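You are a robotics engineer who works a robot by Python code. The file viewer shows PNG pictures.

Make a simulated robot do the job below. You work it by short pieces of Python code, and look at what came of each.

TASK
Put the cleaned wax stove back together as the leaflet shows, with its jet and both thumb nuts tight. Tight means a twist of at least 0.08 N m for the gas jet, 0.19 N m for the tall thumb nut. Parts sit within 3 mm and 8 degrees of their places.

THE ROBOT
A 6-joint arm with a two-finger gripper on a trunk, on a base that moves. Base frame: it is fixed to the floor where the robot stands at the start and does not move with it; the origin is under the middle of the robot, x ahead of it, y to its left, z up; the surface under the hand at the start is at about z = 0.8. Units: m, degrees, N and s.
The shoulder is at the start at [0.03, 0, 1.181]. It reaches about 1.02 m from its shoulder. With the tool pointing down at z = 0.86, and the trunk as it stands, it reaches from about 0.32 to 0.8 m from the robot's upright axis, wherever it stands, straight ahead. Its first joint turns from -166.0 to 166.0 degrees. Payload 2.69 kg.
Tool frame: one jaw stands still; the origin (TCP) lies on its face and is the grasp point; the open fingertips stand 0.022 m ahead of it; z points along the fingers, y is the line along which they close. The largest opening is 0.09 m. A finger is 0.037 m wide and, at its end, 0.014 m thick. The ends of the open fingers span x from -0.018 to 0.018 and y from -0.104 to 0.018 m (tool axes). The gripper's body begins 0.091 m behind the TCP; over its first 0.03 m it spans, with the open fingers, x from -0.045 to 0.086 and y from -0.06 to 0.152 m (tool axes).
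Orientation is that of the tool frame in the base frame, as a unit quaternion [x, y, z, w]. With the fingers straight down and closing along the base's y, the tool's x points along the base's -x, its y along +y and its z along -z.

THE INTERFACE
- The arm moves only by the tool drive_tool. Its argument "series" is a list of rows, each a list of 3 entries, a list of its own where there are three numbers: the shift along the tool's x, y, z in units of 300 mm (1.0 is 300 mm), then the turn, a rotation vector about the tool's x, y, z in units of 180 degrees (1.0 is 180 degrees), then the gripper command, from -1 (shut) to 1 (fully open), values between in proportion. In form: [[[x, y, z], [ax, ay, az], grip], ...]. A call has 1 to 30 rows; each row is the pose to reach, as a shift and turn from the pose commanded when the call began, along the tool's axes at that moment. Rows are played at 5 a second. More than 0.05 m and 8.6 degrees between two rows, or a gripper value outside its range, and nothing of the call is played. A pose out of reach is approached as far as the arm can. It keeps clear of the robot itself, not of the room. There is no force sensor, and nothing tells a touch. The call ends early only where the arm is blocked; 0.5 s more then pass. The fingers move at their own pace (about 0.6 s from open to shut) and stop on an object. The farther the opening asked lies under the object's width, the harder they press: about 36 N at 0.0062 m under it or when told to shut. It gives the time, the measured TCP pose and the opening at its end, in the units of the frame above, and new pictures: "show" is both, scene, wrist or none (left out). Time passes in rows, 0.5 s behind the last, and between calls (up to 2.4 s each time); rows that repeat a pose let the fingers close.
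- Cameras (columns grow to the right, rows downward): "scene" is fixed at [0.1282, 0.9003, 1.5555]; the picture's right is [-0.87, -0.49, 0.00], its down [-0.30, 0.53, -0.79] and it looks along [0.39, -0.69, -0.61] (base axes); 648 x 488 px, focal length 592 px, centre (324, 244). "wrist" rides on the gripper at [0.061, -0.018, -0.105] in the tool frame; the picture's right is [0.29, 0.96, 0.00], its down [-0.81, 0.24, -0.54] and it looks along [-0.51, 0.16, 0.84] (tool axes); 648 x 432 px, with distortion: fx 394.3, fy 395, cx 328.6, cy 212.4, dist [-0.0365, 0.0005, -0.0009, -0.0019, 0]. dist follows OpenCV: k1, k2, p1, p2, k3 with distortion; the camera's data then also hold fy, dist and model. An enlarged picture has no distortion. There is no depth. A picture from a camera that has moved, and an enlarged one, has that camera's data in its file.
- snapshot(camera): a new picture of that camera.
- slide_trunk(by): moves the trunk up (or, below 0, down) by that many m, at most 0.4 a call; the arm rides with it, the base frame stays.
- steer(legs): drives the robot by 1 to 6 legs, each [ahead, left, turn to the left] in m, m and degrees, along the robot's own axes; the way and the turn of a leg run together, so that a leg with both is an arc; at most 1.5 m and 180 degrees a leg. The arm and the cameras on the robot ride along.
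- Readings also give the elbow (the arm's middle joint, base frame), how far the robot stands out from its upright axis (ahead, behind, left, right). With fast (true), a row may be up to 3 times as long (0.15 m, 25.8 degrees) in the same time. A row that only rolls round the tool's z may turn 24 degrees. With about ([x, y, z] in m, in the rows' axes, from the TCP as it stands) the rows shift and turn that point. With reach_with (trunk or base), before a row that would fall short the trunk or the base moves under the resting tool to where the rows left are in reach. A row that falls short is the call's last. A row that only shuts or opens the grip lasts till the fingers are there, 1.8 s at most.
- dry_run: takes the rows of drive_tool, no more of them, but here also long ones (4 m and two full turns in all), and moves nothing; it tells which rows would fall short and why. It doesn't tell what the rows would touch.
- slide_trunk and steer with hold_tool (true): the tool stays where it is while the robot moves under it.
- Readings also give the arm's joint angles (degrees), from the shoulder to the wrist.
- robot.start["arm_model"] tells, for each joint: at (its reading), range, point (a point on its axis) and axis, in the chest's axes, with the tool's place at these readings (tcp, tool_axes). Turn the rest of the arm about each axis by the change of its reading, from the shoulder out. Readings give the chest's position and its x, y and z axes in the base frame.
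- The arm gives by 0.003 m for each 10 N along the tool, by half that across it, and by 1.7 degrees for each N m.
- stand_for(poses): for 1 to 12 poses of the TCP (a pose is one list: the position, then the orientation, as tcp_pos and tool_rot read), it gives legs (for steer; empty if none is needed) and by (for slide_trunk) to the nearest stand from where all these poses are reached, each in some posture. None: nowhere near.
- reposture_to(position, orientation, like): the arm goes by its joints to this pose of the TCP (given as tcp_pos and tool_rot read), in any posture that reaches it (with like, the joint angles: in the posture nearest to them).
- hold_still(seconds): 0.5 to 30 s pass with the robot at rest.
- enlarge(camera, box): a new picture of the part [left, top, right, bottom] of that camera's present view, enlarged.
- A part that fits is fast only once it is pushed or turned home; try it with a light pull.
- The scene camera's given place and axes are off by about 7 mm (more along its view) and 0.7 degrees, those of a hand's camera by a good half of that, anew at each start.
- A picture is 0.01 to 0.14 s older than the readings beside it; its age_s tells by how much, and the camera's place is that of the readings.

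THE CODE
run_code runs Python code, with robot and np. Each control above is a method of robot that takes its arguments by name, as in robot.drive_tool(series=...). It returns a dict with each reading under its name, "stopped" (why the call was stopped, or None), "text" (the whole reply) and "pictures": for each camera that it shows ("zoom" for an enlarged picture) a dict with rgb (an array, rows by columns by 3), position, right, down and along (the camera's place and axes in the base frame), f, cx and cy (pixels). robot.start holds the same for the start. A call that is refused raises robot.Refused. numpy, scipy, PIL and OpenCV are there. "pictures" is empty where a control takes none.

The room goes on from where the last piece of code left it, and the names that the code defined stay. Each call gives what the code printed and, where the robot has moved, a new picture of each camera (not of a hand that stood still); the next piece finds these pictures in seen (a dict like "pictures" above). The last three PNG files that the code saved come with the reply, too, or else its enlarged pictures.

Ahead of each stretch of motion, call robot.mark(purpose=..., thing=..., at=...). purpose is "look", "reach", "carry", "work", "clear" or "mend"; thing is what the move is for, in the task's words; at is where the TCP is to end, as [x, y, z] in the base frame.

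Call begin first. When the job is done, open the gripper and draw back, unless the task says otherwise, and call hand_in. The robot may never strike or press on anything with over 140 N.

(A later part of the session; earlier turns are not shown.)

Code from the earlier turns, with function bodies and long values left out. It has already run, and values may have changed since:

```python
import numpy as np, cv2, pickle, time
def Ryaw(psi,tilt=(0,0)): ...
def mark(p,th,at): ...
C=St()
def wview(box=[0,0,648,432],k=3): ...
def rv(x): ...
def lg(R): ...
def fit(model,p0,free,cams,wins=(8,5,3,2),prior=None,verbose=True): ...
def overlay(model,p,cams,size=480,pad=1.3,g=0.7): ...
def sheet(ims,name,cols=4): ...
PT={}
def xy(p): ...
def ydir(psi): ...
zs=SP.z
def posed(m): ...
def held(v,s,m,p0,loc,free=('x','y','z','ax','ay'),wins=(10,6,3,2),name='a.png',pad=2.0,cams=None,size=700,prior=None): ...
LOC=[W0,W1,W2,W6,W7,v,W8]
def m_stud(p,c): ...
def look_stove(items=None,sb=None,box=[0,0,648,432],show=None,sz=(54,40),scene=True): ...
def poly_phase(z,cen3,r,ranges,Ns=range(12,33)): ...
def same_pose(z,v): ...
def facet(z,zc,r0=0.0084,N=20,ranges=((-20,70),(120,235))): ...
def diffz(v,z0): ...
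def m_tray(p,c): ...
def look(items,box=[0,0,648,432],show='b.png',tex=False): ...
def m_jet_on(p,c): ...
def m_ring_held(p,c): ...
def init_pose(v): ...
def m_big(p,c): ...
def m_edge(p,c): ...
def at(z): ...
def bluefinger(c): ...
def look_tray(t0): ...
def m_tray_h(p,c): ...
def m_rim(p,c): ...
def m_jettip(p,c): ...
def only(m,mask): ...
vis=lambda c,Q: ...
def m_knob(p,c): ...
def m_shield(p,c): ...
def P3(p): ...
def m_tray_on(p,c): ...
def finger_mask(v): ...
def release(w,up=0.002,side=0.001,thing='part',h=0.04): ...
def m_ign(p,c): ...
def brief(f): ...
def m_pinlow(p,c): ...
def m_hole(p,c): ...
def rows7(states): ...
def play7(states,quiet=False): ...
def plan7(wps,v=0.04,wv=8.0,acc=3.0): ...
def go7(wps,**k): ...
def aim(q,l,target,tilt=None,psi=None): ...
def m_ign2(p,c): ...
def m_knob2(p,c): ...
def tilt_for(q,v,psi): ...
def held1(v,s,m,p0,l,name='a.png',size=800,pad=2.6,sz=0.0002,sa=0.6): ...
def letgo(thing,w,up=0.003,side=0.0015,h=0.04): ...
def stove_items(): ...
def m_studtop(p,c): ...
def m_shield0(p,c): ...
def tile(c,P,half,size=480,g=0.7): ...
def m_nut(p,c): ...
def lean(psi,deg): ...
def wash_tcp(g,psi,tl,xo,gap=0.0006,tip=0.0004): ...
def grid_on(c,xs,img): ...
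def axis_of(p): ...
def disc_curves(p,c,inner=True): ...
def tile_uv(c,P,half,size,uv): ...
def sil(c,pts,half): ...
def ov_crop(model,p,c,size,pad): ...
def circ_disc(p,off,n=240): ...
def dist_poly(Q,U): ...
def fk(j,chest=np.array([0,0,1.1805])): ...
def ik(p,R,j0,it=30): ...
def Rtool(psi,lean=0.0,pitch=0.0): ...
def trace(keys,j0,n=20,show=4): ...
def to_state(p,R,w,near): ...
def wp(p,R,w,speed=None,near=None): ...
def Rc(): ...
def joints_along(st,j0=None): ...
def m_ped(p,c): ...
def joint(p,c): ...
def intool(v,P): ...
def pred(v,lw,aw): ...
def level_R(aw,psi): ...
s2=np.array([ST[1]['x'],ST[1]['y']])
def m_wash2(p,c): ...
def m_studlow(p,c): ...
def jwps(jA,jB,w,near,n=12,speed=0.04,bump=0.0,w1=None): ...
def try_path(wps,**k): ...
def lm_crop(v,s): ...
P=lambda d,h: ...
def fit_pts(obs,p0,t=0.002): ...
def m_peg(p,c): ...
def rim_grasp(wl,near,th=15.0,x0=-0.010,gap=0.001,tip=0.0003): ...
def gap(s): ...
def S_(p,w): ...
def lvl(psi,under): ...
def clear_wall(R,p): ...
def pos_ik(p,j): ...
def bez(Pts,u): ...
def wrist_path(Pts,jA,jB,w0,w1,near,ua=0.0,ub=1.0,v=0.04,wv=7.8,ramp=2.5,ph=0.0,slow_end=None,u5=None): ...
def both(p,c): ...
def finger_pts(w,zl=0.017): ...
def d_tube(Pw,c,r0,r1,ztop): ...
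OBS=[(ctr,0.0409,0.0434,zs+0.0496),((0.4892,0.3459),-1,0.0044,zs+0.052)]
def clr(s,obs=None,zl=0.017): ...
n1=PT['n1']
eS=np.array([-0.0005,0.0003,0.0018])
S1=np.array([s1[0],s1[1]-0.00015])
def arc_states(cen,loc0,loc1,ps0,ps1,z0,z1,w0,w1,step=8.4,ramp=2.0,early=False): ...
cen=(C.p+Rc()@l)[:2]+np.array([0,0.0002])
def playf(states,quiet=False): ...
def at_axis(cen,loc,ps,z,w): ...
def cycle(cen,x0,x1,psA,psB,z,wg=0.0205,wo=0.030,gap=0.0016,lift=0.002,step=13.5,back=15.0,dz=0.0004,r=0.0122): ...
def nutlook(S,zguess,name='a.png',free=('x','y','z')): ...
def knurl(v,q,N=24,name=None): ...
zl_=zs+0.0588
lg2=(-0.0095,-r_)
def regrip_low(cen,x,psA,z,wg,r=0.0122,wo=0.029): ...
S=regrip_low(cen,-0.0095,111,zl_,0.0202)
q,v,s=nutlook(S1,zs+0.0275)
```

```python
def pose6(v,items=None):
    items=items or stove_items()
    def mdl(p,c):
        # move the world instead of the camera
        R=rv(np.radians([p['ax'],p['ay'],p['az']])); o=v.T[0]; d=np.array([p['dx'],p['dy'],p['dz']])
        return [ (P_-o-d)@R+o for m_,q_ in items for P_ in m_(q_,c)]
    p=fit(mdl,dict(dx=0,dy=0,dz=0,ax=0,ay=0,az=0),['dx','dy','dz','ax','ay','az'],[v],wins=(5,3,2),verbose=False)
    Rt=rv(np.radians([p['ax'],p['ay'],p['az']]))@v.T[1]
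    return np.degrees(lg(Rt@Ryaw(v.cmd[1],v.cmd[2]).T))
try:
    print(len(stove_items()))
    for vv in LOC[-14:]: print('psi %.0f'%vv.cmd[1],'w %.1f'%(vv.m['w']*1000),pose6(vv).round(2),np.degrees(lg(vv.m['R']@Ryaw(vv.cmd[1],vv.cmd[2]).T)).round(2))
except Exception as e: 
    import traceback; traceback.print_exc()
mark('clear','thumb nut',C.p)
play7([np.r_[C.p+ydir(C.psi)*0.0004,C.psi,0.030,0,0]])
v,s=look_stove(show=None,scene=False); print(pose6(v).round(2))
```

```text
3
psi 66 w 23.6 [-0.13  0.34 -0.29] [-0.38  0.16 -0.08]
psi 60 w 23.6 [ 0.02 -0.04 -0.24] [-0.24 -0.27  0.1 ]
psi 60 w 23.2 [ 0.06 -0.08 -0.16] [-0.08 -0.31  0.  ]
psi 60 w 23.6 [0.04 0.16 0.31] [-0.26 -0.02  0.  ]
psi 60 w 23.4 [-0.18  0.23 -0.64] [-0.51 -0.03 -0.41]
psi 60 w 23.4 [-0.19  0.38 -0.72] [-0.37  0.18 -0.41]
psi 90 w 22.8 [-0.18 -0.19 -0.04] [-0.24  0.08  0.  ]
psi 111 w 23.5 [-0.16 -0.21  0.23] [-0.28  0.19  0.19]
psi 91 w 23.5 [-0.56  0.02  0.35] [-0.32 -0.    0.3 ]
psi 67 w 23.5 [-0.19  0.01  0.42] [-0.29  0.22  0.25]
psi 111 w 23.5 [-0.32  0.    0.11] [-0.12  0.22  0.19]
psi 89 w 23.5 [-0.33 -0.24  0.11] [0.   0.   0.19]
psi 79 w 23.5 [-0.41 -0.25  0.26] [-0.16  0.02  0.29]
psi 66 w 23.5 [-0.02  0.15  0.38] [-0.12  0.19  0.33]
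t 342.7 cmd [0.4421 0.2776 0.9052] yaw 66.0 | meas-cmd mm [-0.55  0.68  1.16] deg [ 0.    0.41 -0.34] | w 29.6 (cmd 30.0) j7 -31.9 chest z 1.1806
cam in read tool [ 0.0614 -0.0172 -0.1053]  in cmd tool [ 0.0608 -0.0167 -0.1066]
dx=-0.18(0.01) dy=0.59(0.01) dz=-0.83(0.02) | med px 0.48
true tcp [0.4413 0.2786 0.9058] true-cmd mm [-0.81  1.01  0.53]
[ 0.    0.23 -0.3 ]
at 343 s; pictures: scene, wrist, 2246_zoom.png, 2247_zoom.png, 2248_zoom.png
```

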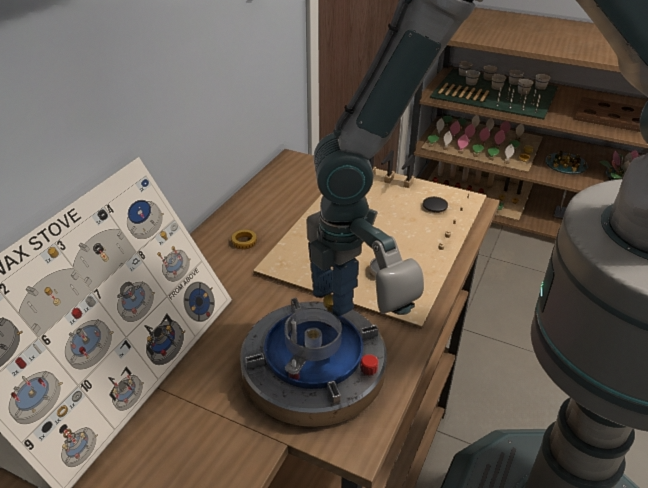

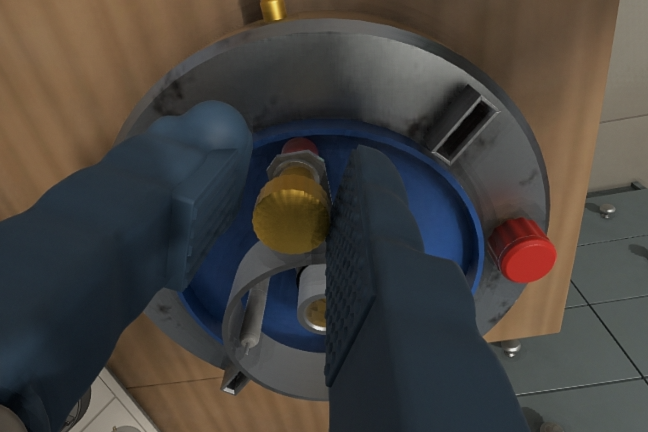

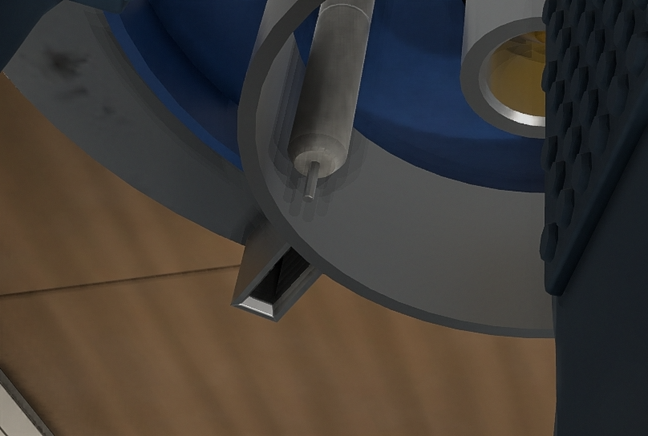

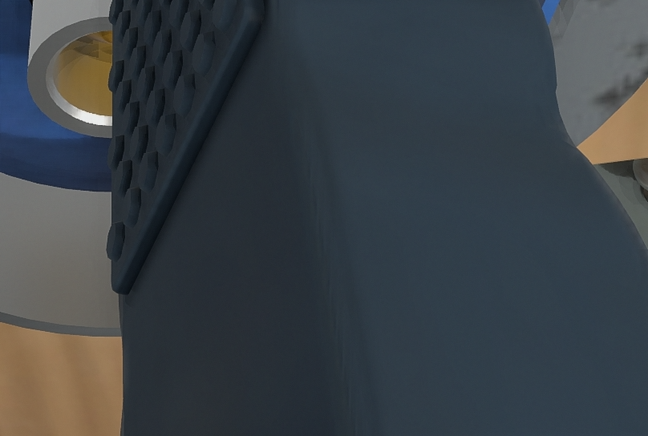

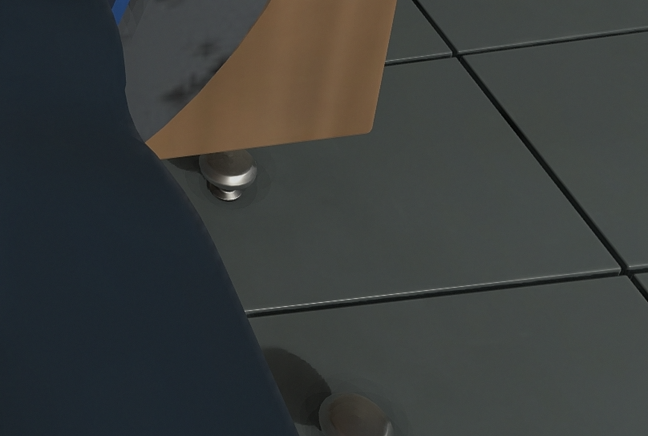

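```python
n2=PT['n2']; psn=0.0; Rn=Ryaw(psn)
top=np.array([n2['x'],n2['y'],n2['z']+n2['H']])
ln=np.array([0.0095,-0.01225-0.003,0.0073])
hov=top-Rn@ln+[0,0,0.024]-np.array([-0.0005,0.0003,0.001])
jA,_=ik(C.p,Rc(),C.m['j']); jB,e=ik(hov,Rn,[18,60,0,80,0,40,-18]); print(jB.round(0),e)
Pts=[C.p,C.p+ydir(C.psi)*0.006+[0,0,0.06],C.p+[0.05,-0.08,0.06],hov+[0.0,0.20,0.12],hov+[0.012,0.02,0.12],hov]
st,JJ=wrist_path(Pts,jA,jB,C.w,0.034,C.psi,ua=0.12,ub=0.8,v=0.045,ramp=4); st[:,5:]=0
print(len(st),robot.dry_run(series=rows7(st[:30]))['text'][:100]); print(st[:,:4].round(3))
NUTS=[(S1,-1,0.0125,zs+0.0556)]
print([np.round(clr(s_+[-0.0008,0.001,0.0005,0,0,0,0],obs=NUTS),1) for s_ in st[:5]])
```

```text
[ 17.  71.   0.  53.   0.  56. -17.] 2.4306027172296128e-08
19 every row is in reach
[[ 0.442  0.277  0.913 65.995]
 [ 0.446  0.271  0.929 65.158]
 [ 0.46   0.252  0.943 61.637]
 [ 0.484  0.223  0.953 55.951]
 [ 0.51   0.191  0.959 49.937]
 [ 0.536  0.158  0.963 44.165]
 [ 0.561  0.125  0.965 38.653]
 [ 0.586  0.091  0.966 33.402]
 [ 0.611  0.057  0.967 28.401]
 [ 0.634  0.021  0.966 23.638]
 [ 0.655 -0.014  0.964 19.101]
 [ 0.676 -0.051  0.96  14.779]
 [ 0.694 -0.088  0.954 10.675]
 [ 0.709 -0.126  0.944  6.832]
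 [ 0.72  -0.163  0.928  3.794]
 [ 0.725 -0.192  0.905  1.641]
 [ 0.724 -0.207  0.882  0.53 ]
 [ 0.723 -0.212  0.866  0.108]
 [ 0.722 -0.213  0.86   0.003]]
[array([1., 5.]), array([ 5. , 18.5]), array([19.5, 45.4]), array([44.6, 84.2]), array([ 82.6, 126.7])]
at 343 s; pictures: scene, wrist
```

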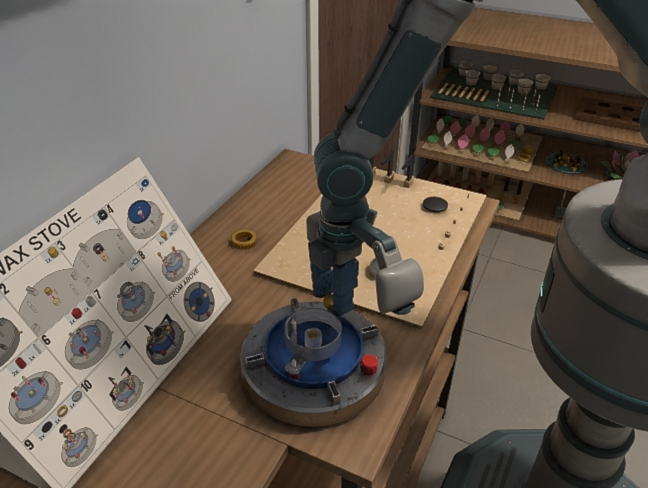

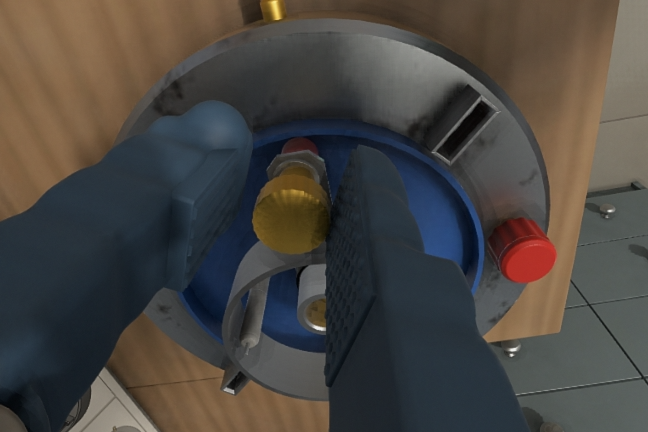

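```python
Pts=[C.p,C.p+ydir(C.psi)*0.008+[0,0,0.04],C.p+ydir(C.psi)*0.006+[0,0,0.07],C.p+[0.08,-0.12,0.05],hov+[0.0,0.16,0.12],hov+[0.012,0.02,0.11],hov]
st,JJ=wrist_path(Pts,jA,jB,C.w,0.034,C.psi,ua=0.15,ub=0.8,v=0.045,ramp=4); st[:,5:]=0
print(len(st),robot.dry_run(series=rows7(st[:30]))['text'][:100]); print(st[:4,:4].round(4),st[-6:,:4].round(3))
mark('reach','thumb nut',hov)
play7(st)
v=look([(m_nut,n2)]); Vn2=v
print(intool(v,top)*1000)
```

```text
19 every row is in reach
[[ 0.441   0.2781  0.9125 66.1232]
 [ 0.4411  0.2758  0.9301 65.8955]
 [ 0.4538  0.2576  0.9468 62.1628]
 [ 0.4767  0.2272  0.9553 55.9418]] [[ 0.705 -0.125  0.943  6.622]
 [ 0.718 -0.162  0.927  3.844]
 [ 0.724 -0.191  0.905  1.682]
 [ 0.724 -0.206  0.882  0.554]
 [ 0.723 -0.212  0.866  0.116]
 [ 0.722 -0.213  0.86   0.003]]
t 347.6 cmd [ 0.7223 -0.213   0.8595] yaw 0.0 | meas-cmd mm [-0.83  1.16  2.55] deg [ 0.   -0.11  0.23] | w 34.5 (cmd 34.0) j7 -17.4 chest z 1.1806
cam in read tool [ 0.0615 -0.0195 -0.1046]  in cmd tool [ 0.0624 -0.0185 -0.1071]
dx=-0.85(0.05) dy=-0.25(0.02) dz=-1.57(0.12) | med px 0.43
true tcp [ 0.7207 -0.2129  0.8601] true-cmd mm [-1.59  0.08  0.51]
[  8.5323 -15.0159  30.7849]
at 348 s; pictures: scene, wrist, b.png
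```

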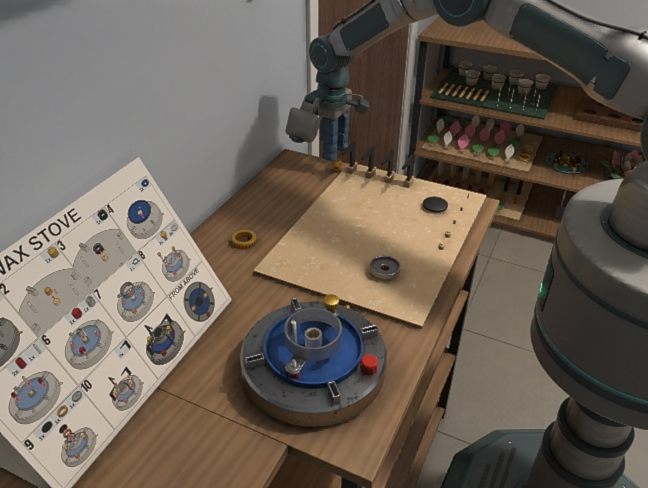

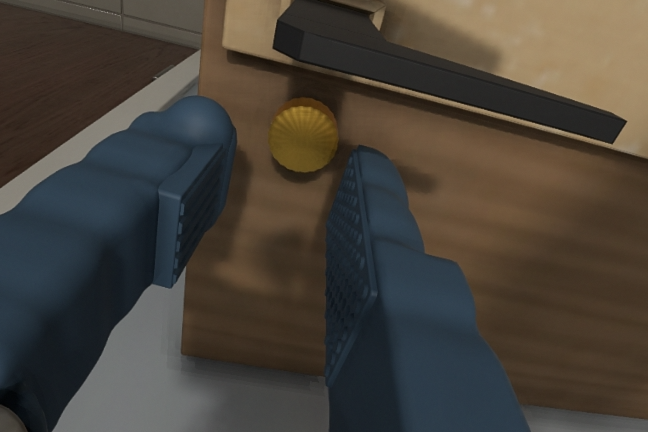

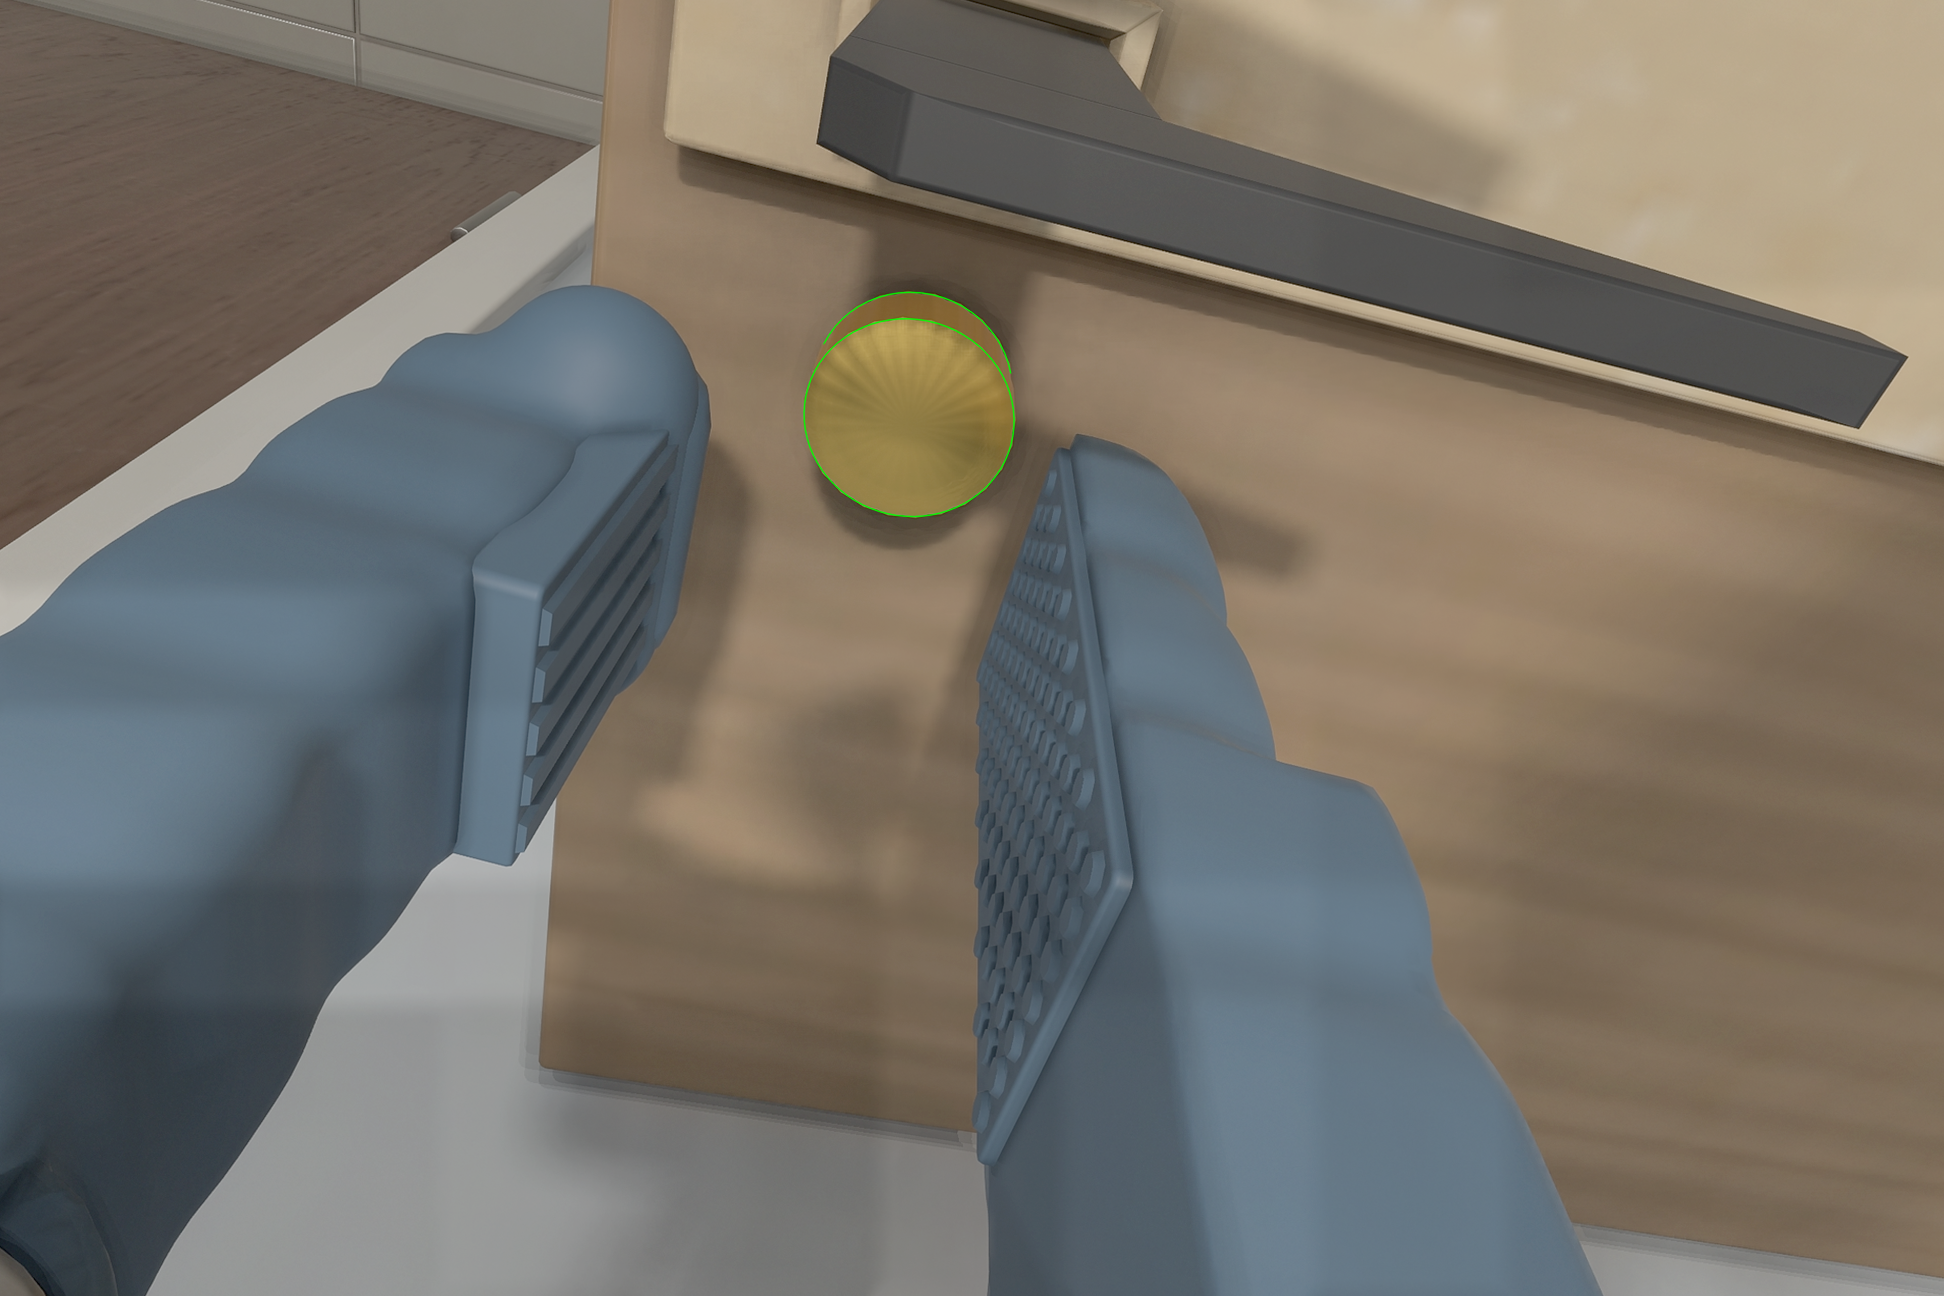

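```python
ln=np.array([0.0095,-0.01225-0.0011,0.0070])
tg=top-v.T[1]@ln-C.err-[0,0,0.0005]
mark('reach','thumb nut',tg)
go7([(tg+[0,0,0.012],C.psi,0.032,0.008),(tg,C.psi,0.031,0.005)],acc=2)
v=look([(m_nut,n2)],show=None); Vn2b=v
print(intool(v,top)*1000)
sheet([tile(v,top,260,900),overlay(m_nut,n2,[v],size=900,pad=2)[0]],'a.png')
```

```text
t 348.9 cmd [ 0.7234 -0.2146  0.8353] yaw 0.0 | meas-cmd mm [0.04 1.01 2.34] deg [0.11 0.11 0.23] | w 31.7 (cmd 31.0) j7 -17.6 chest z 1.1806
cam in read tool [ 0.0629 -0.0189 -0.104 ]  in cmd tool [ 0.0626 -0.0184 -0.1064]
dx=-0.91(0.04) dy=-0.78(0.02) dz=-0.99(0.10) | med px 0.47
true tcp [ 0.7218 -0.2149  0.836 ] true-cmd mm [-1.54 -0.3   0.76]
[  9.532  -12.9864   6.735 ]
at 349 s; pictures: scene, wrist, a.png
```

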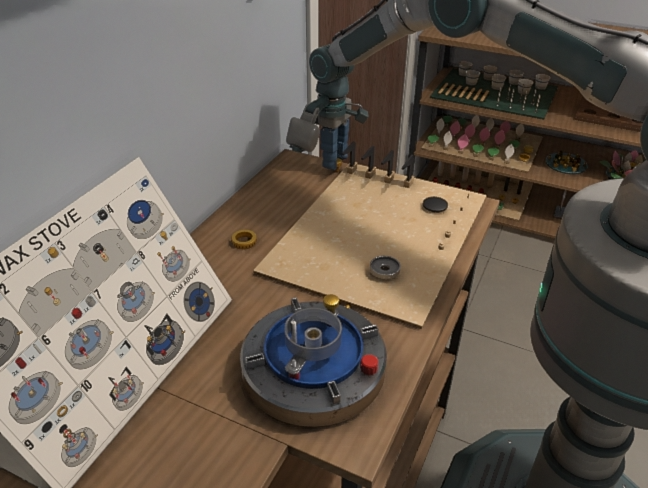

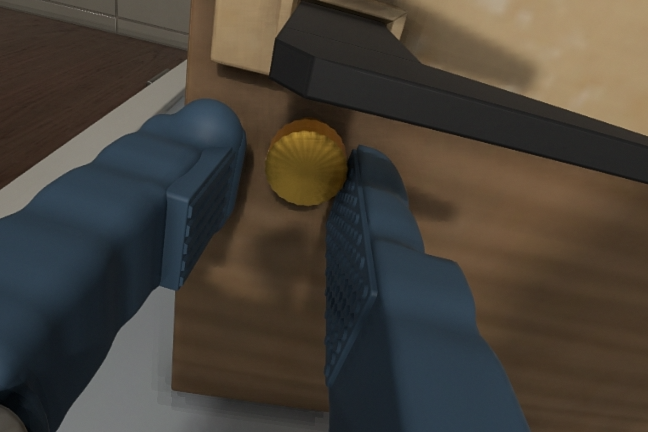

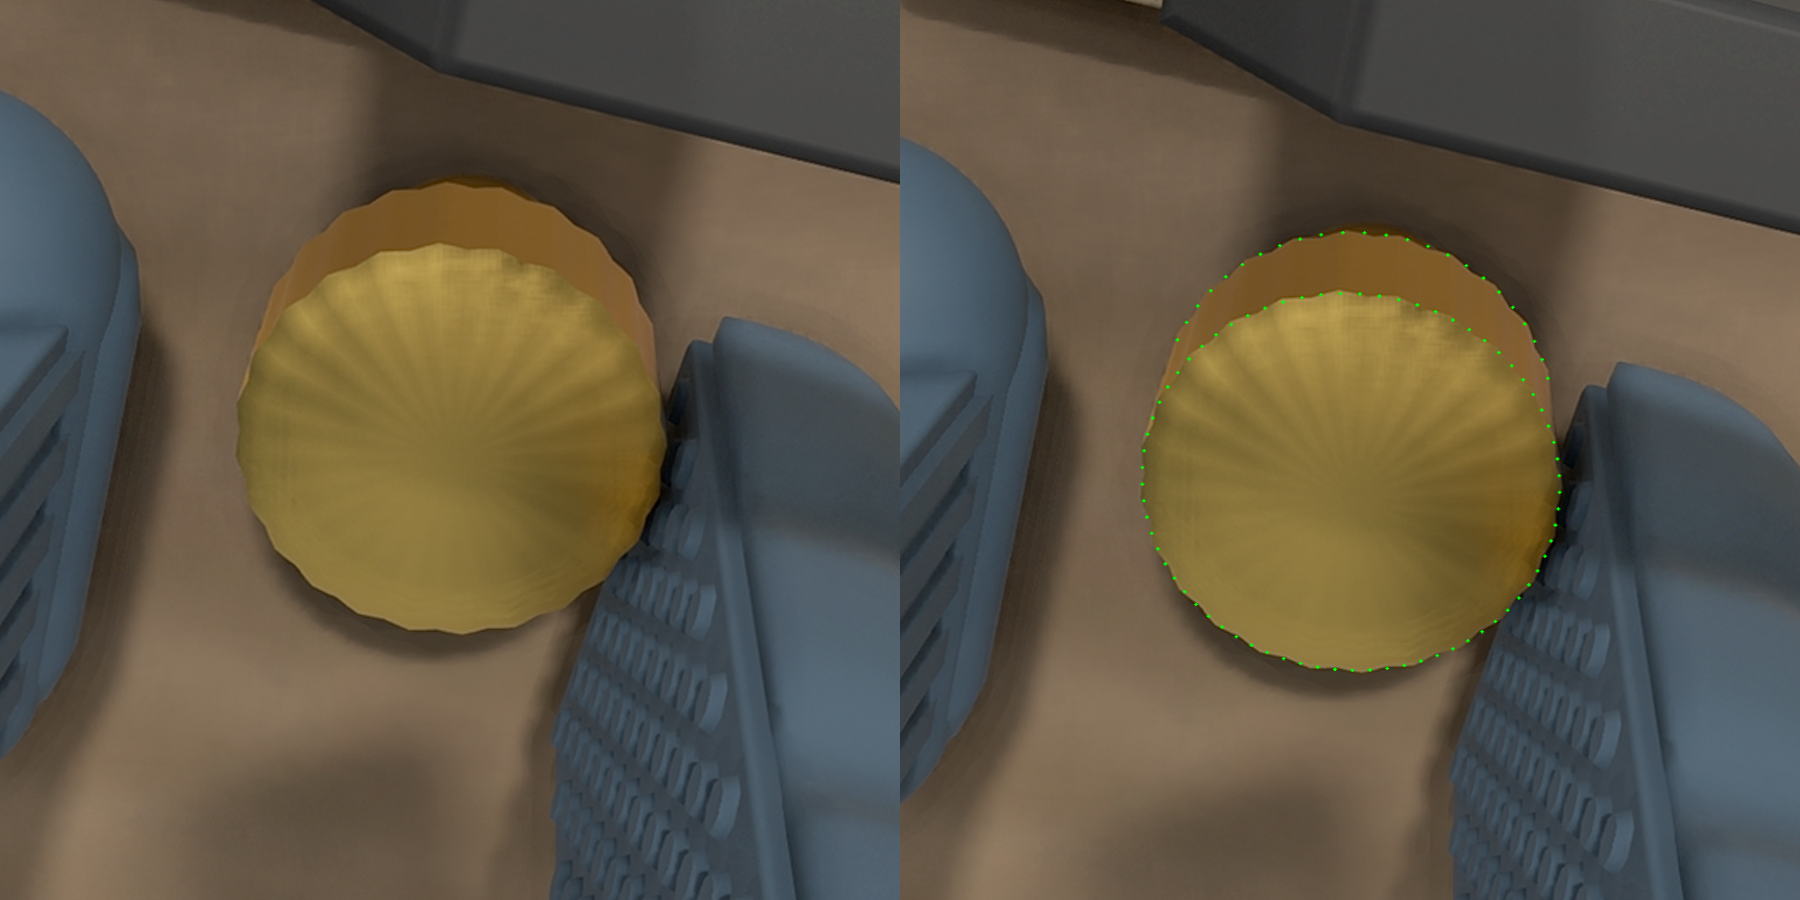

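```python
tg=C.p.copy()
play7([S_(tg,0.027),S_(tg,0.0238),S_(tg,0.0205),S_(tg,0.0205)])
v=wview(); init_pose(v); v.occ=finger_mask(v)
pn=dict(n2); pn.update(ax=0,ay=0,az=0)
q=fit(posed(m_nut),pn,['x','y','ax','ay'],[v],wins=(8,4,2))
lnut=intool(v,P3(q)); print(lnut*1000)
sheet([tile(v,top,260,900),overlay(posed(m_nut),q,[v],size=900,pad=2)[0]],'a.png')
ps=121.0; S2=np.array(s2[:2])
lnut=np.array([0.0093,-0.0122,0.0355])
hov=np.r_[S2,zs+0.0445]-Ryaw(ps)@lnut-eS
jA,_=ik(C.p,Rc(),C.m['j']); jB,e=ik(hov,Ryaw(ps),[-42,55,0,90,0,35,-80])
Pts=[C.p,C.p+[0.003,0,0.09],C.p+[0.0,0.10,0.16],hov+[0.10,-0.22,0.05],hov+[0.01,-0.02,0.06],hov]
st,JJ=wrist_path(Pts,jA,jB,C.w,C.w,C.psi,ua=0.15,ub=0.88,v=0.045,ramp=3.5); st[:,5:]=0
print(len(st),robot.dry_run(series=rows7(st[:30]))['text'][:100]); print(st[:,:4].round(3))
OBS=OBS[:2]+NUTS
print([ (ps_,np.round(clr(at_axis(S2,(0.0093,-0.0122),ps_,zs+0.0662,0.0236),zl=0.0155),1)) for ps_ in (130,125,121,90,60,0,-60,-66,-70)])
```

```text
t 350.3 cmd [ 0.7234 -0.2146  0.8353] yaw 0.0 | meas-cmd mm [0.64 0.71 2.34] deg [-0.11  0.11  0.11] | w 23.5 (cmd 20.5) j7 -17.3 chest z 1.1806
cam in read tool [ 0.0634 -0.0185 -0.1049]  in cmd tool [ 0.0626 -0.0177 -0.1074]
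x=714.64(0.20) y=-228.00(0.21) ax=-0.29(0.47) ay=-4.65(0.46) | med px 0.55
[  8.2458 -13.6148  36.0473]
22 every row is in reach
[[  0.724  -0.214   0.844   0.038]
 [  0.724  -0.21    0.864   0.352]
 [  0.721  -0.194   0.891   1.502]
 [  0.711  -0.163   0.917   6.996]
 [  0.697  -0.127   0.935  13.944]
 [  0.682  -0.09    0.947  21.186]
 [  0.665  -0.053   0.955  28.466]
 [  0.648  -0.016   0.961  35.752]
 [  0.631   0.02    0.966  43.044]
 [  0.614   0.055   0.969  50.341]
 [  0.596   0.09    0.971  57.642]
 [  0.579   0.125   0.972  64.945]
 [  0.561   0.159   0.973  72.246]
 [  0.544   0.193   0.973  79.543]
 [  0.527   0.227   0.972  86.835]
 [  0.51    0.261   0.97   94.119]
 [  0.492   0.295   0.967 101.394]
 [  0.475   0.33    0.962 108.662]
 [  0.457   0.366   0.954 115.909]
 [  0.444   0.392   0.943 119.276]
 [  0.438   0.406   0.931 120.678]
 [  0.436   0.409   0.925 121.003]]
[(130, array([-0.6, 21.2])), (125, array([ 1.4, 19.9])), (121, array([ 3.1, 18.9])), (90, array([12.5, 10. ])), (60, array([20.4,  1.1])), (0, array([31.8,  1.1])), (-60, array([6.4, 1.1])), (-66, array([3.4, 1.1])), (-70, array([1.4, 1.1]))]
at 350 s; pictures: scene, wrist, a.png
```

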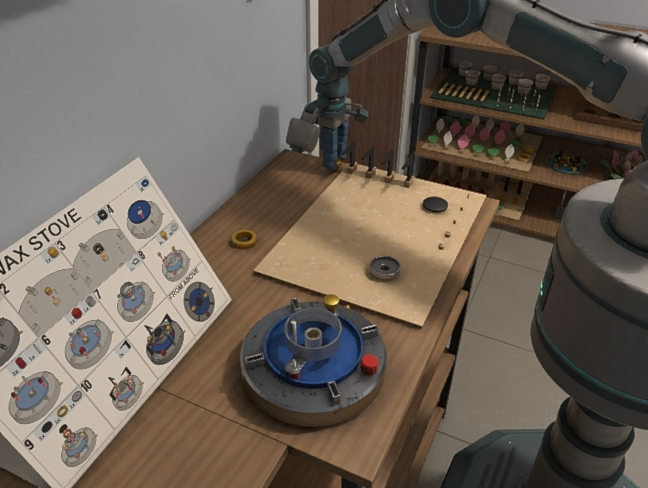

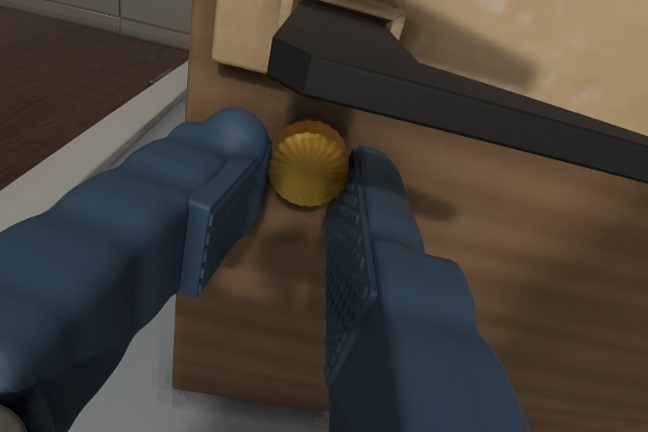

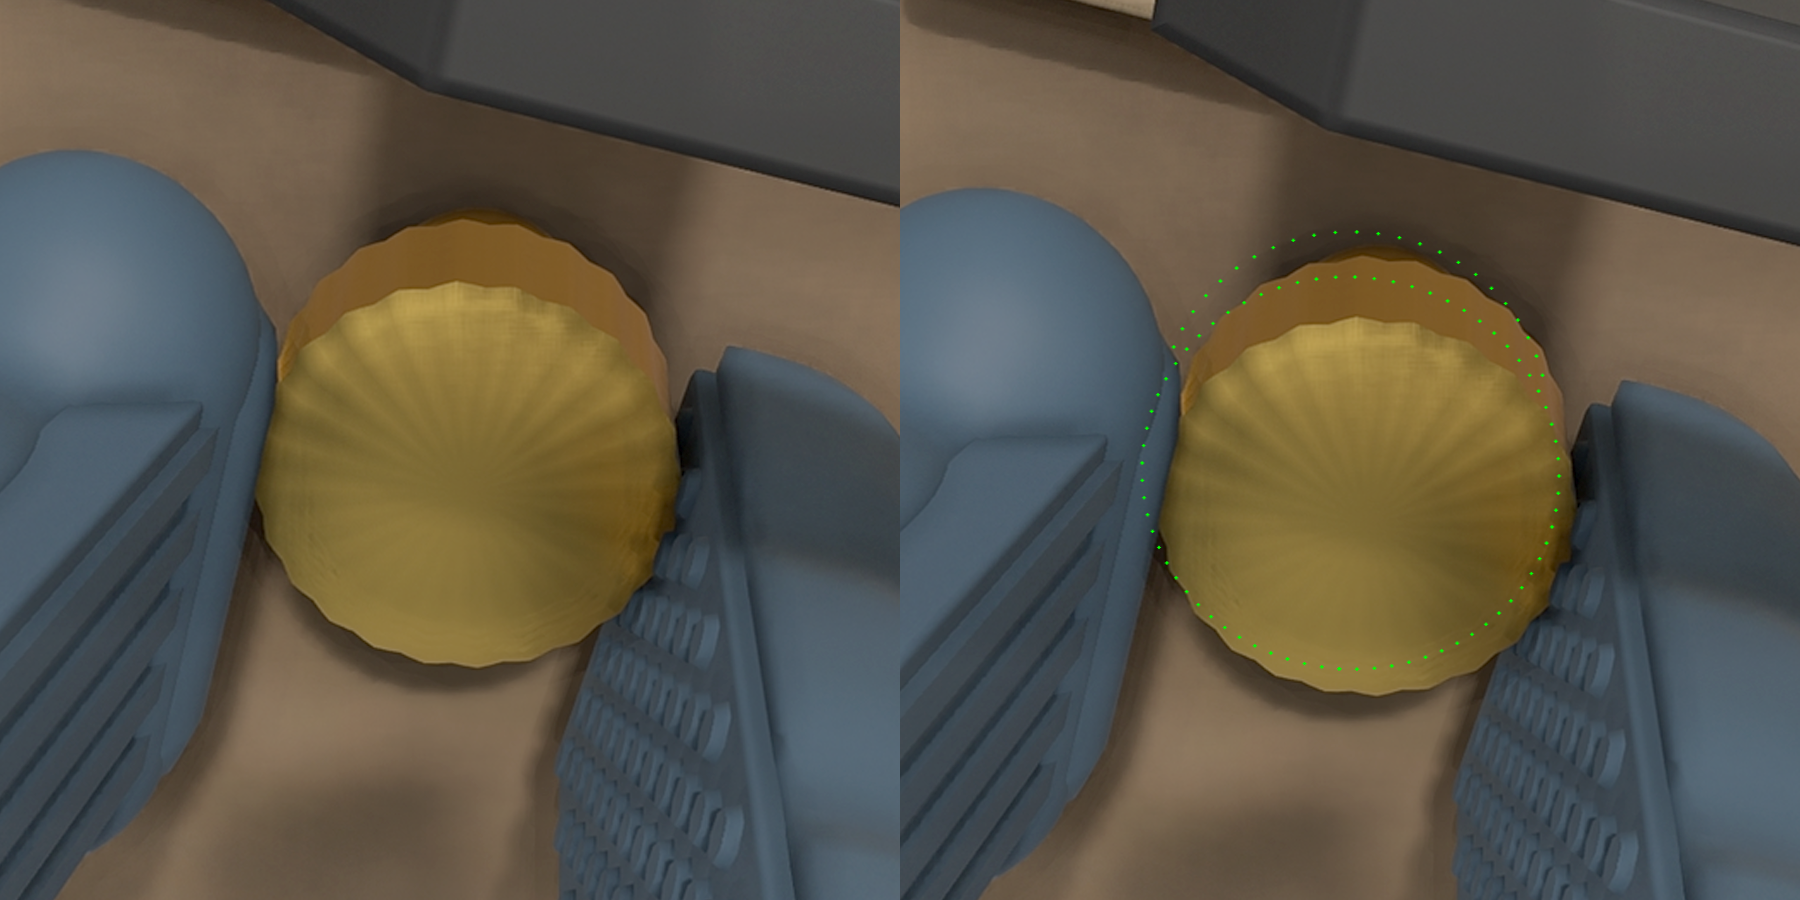

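```python
mark('carry','thumb nut',hov)
play7(st)
v,s=look_stove(sb=np.r_[S2,zs+0.05],show=None)
q,l=held(v,s,m_nut,n1,lnut,wins=(16,10,6,3,2))
print((P3(q)-np.r_[S2,zs])*1000,l*1000)
```

```text
t 355.8 cmd [0.4362 0.4086 0.9246] yaw 121.0 | meas-cmd mm [-0.71 -0.15  0.66] deg [ 0.06  0.1  -0.18] | w 23.5 (cmd 20.5) j7 -75.3 chest z 1.1806
cam in read tool [ 0.0602 -0.0179 -0.1058]  in cmd tool [ 0.0602 -0.0171 -0.1064]
dx=0.06(0.03) dy=-0.41(0.02) dz=0.39(0.05) | med px 0.58
true tcp [0.4357 0.4084 0.9262] true-cmd mm [-0.51 -0.23  1.57]
x=451.01(0.05) y=407.41(0.06) z=890.28(0.03) ax=0.49(0.12) ay=-1.22(0.12) | med px 0.43
in tool [  8.72 -12.6   35.94] tilt [1.3 0.2]
[ 0.0532  0.1455 43.84  ] [  8.7152 -12.6025  35.9386]
at 356 s; pictures: scene, wrist, a.png
```

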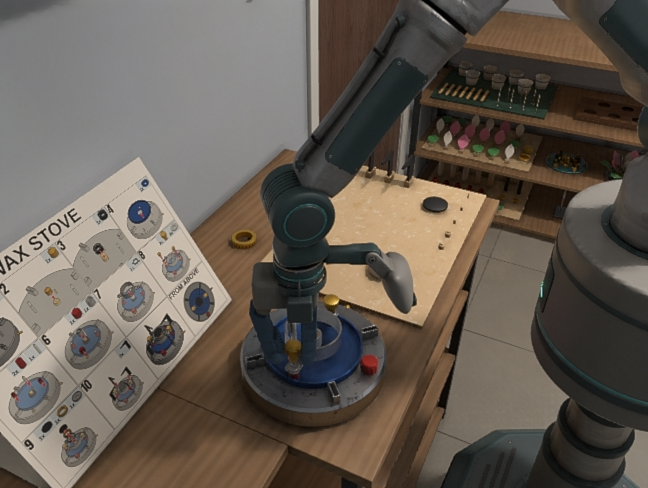

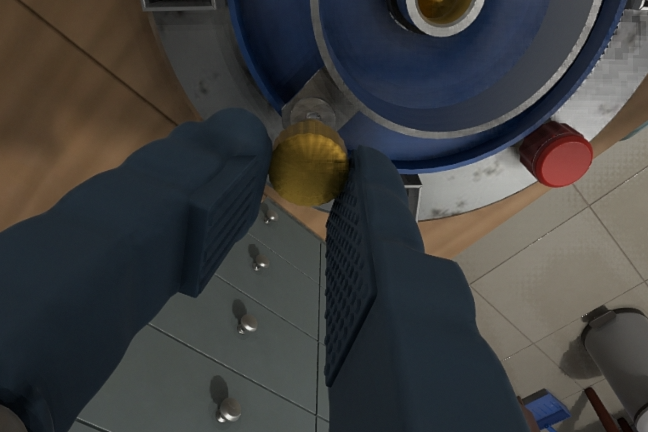

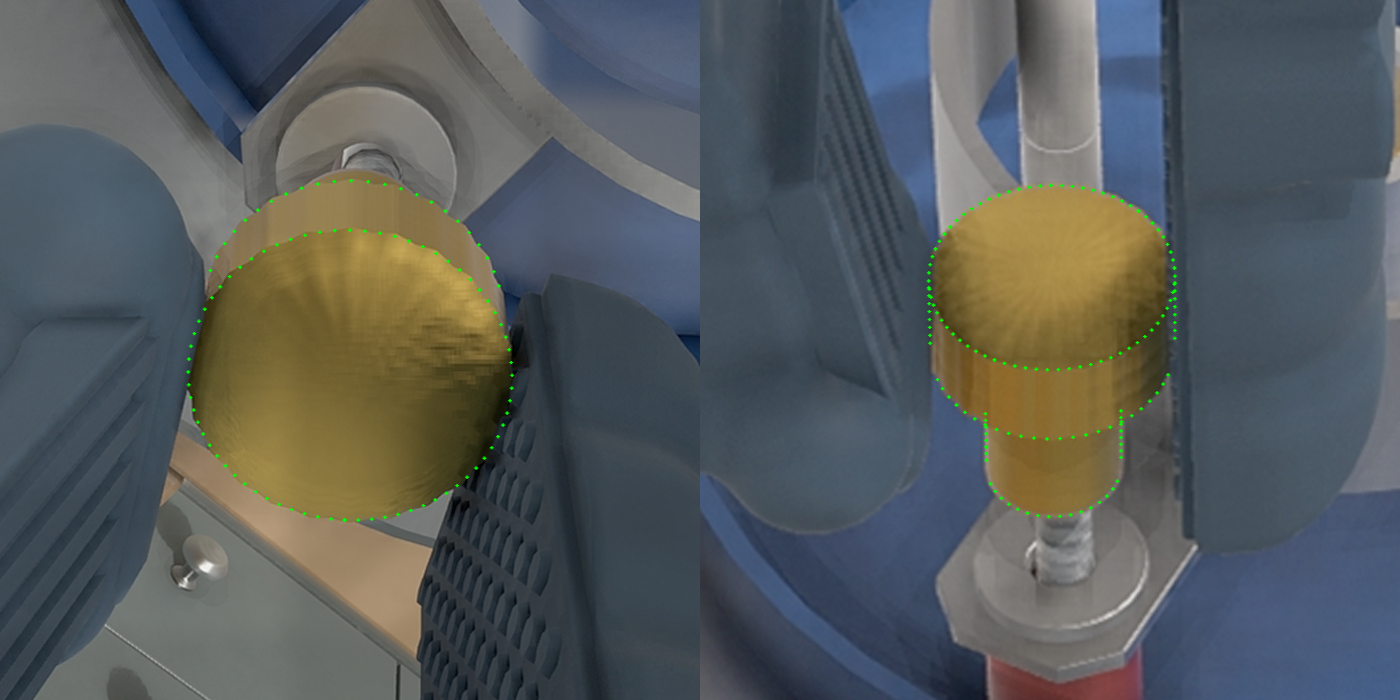

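```python
lnut=l.copy()
tg=aim(q,l,np.r_[S2+[0.0001,-0.0001],zs+0.0315])
mark('carry','thumb nut',tg)
go7([(tg+[0,0,0.009],C.psi,C.w,0.003),(tg,C.psi,C.w,0.0025)],acc=2)
v,s=look_stove(sb=np.r_[S2,zs+0.045],show=None)
q,l=held(v,s,m_nut,n1,lnut)
print((P3(q)-np.r_[S2,zs])*1000,l*1000)
```

```text
t 357.3 cmd [0.4363 0.4084 0.9123] yaw 121.0 | meas-cmd mm [-0.66  0.3   2.2 ] deg [-0.24  0.27 -0.18] | w 23.5 (cmd 20.5) j7 -75.5 chest z 1.1806
cam in read tool [ 0.0599 -0.0173 -0.1057]  in cmd tool [ 0.0592 -0.0173 -0.1079]
dx=0.92(0.03) dy=-0.95(0.02) dz=0.30(0.04) | med px 0.49
true tcp [0.4364 0.4079 0.9148] true-cmd mm [ 0.1  -0.47  2.51]
x=450.85(0.05) y=406.76(0.06) z=878.11(0.03) ax=-0.01(0.12) ay=0.22(0.12) | med px 0.52
in tool [  8.39 -12.    36.66] tilt [-0.2 -0.1]
[-0.1099 -0.5036 31.6699] [  8.385  -11.9955  36.6585]
at 357 s; pictures: scene, wrist, a.png
```

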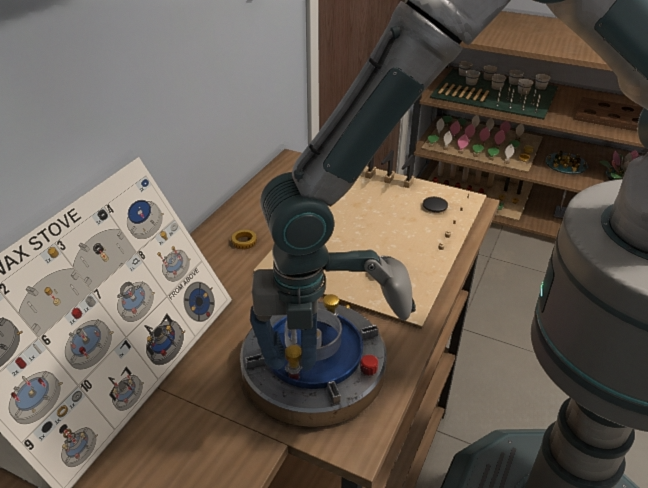

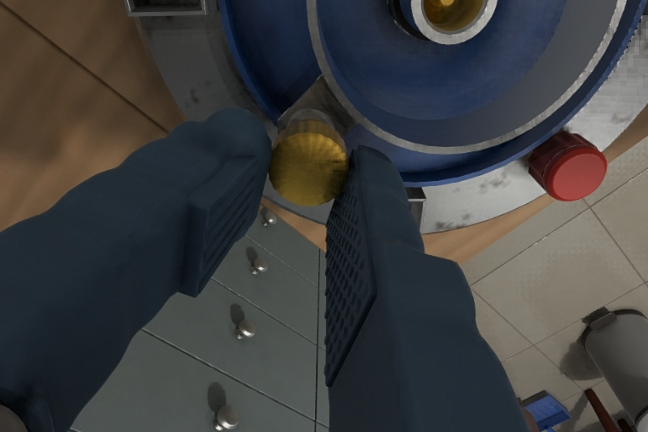

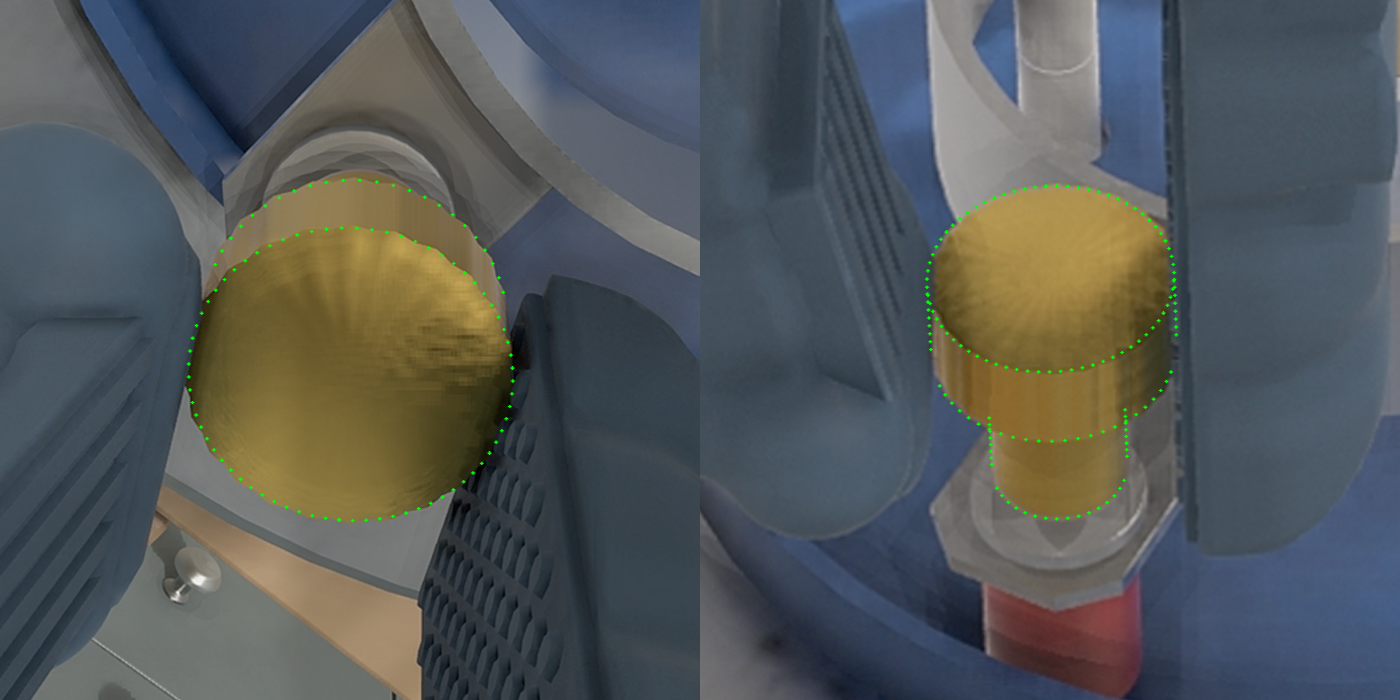

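```python
cen=(C.p+Rc()@l)[:2]; print((cen-S2)*1000)
cen2=S2+np.array([0.0001,-0.0001])
z0=C.p[2]; la=np.array([l[0],-0.0122])
st=np.r_[[np.r_[C.p-[0,0,0.0008],C.psi,C.w,0,0],np.r_[C.p-[0,0,0.0014],C.psi,C.w,0,0]],arc_states(cen2,la,la,C.psi,-66,z0-0.0015,z0-0.002,C.w,C.w,step=12)]
print(robot.dry_run(series=rows7(st[:30]))['text'][:60],[np.round(clr(s_+[-0.0002,-0.0003,0.0016,0,0.003,0,0],zl=0.0155),1) for s_ in st[[0,8,-1]]])
mark('work','thumb nut',st[-1][:3])
playf(st)
q,v,s=nutlook(S2,zs+0.031); p0_=knurl(v,q)
NUT2=[(187,q['z']-zs)]
```

```text
[-0.0997  0.1341]
every row is in reach [array([ 2.2, 18.4]), array([23.4,  0.7]), array([3.6, 0.4])]
t 361.5 cmd [0.4656 0.4045 0.9103] yaw -66.0 | meas-cmd mm [-1.22 -0.76  2.7 ] deg [0.03 0.25 0.08] | w 23.5 (cmd 20.5) j7 108.6 chest z 1.1816
cam in read tool [ 0.061  -0.0183 -0.1061]  in cmd tool [ 0.0605 -0.0194 -0.109 ]
dx=1.37(0.01) dy=1.05(0.01) dz=-0.24(0.02) | med px 0.46
true tcp [0.4659 0.4046 0.9134] true-cmd mm [0.26 0.14 3.06]
x=450.89(0.03) y=407.72(0.03) z=878.23(0.07) | med px 0.60
nut [-0.07  0.46 31.8 ] top in tool [  8.98 -12.36   7.25]
cam in read tool [ 0.061  -0.0183 -0.1061]  in cmd tool [ 0.0605 -0.0194 -0.109 ]
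knurl amp 0.118 phase 8.53  in hand 14.37  res 0.018 n 420
at 361 s; pictures: scene, wrist, a.png
```

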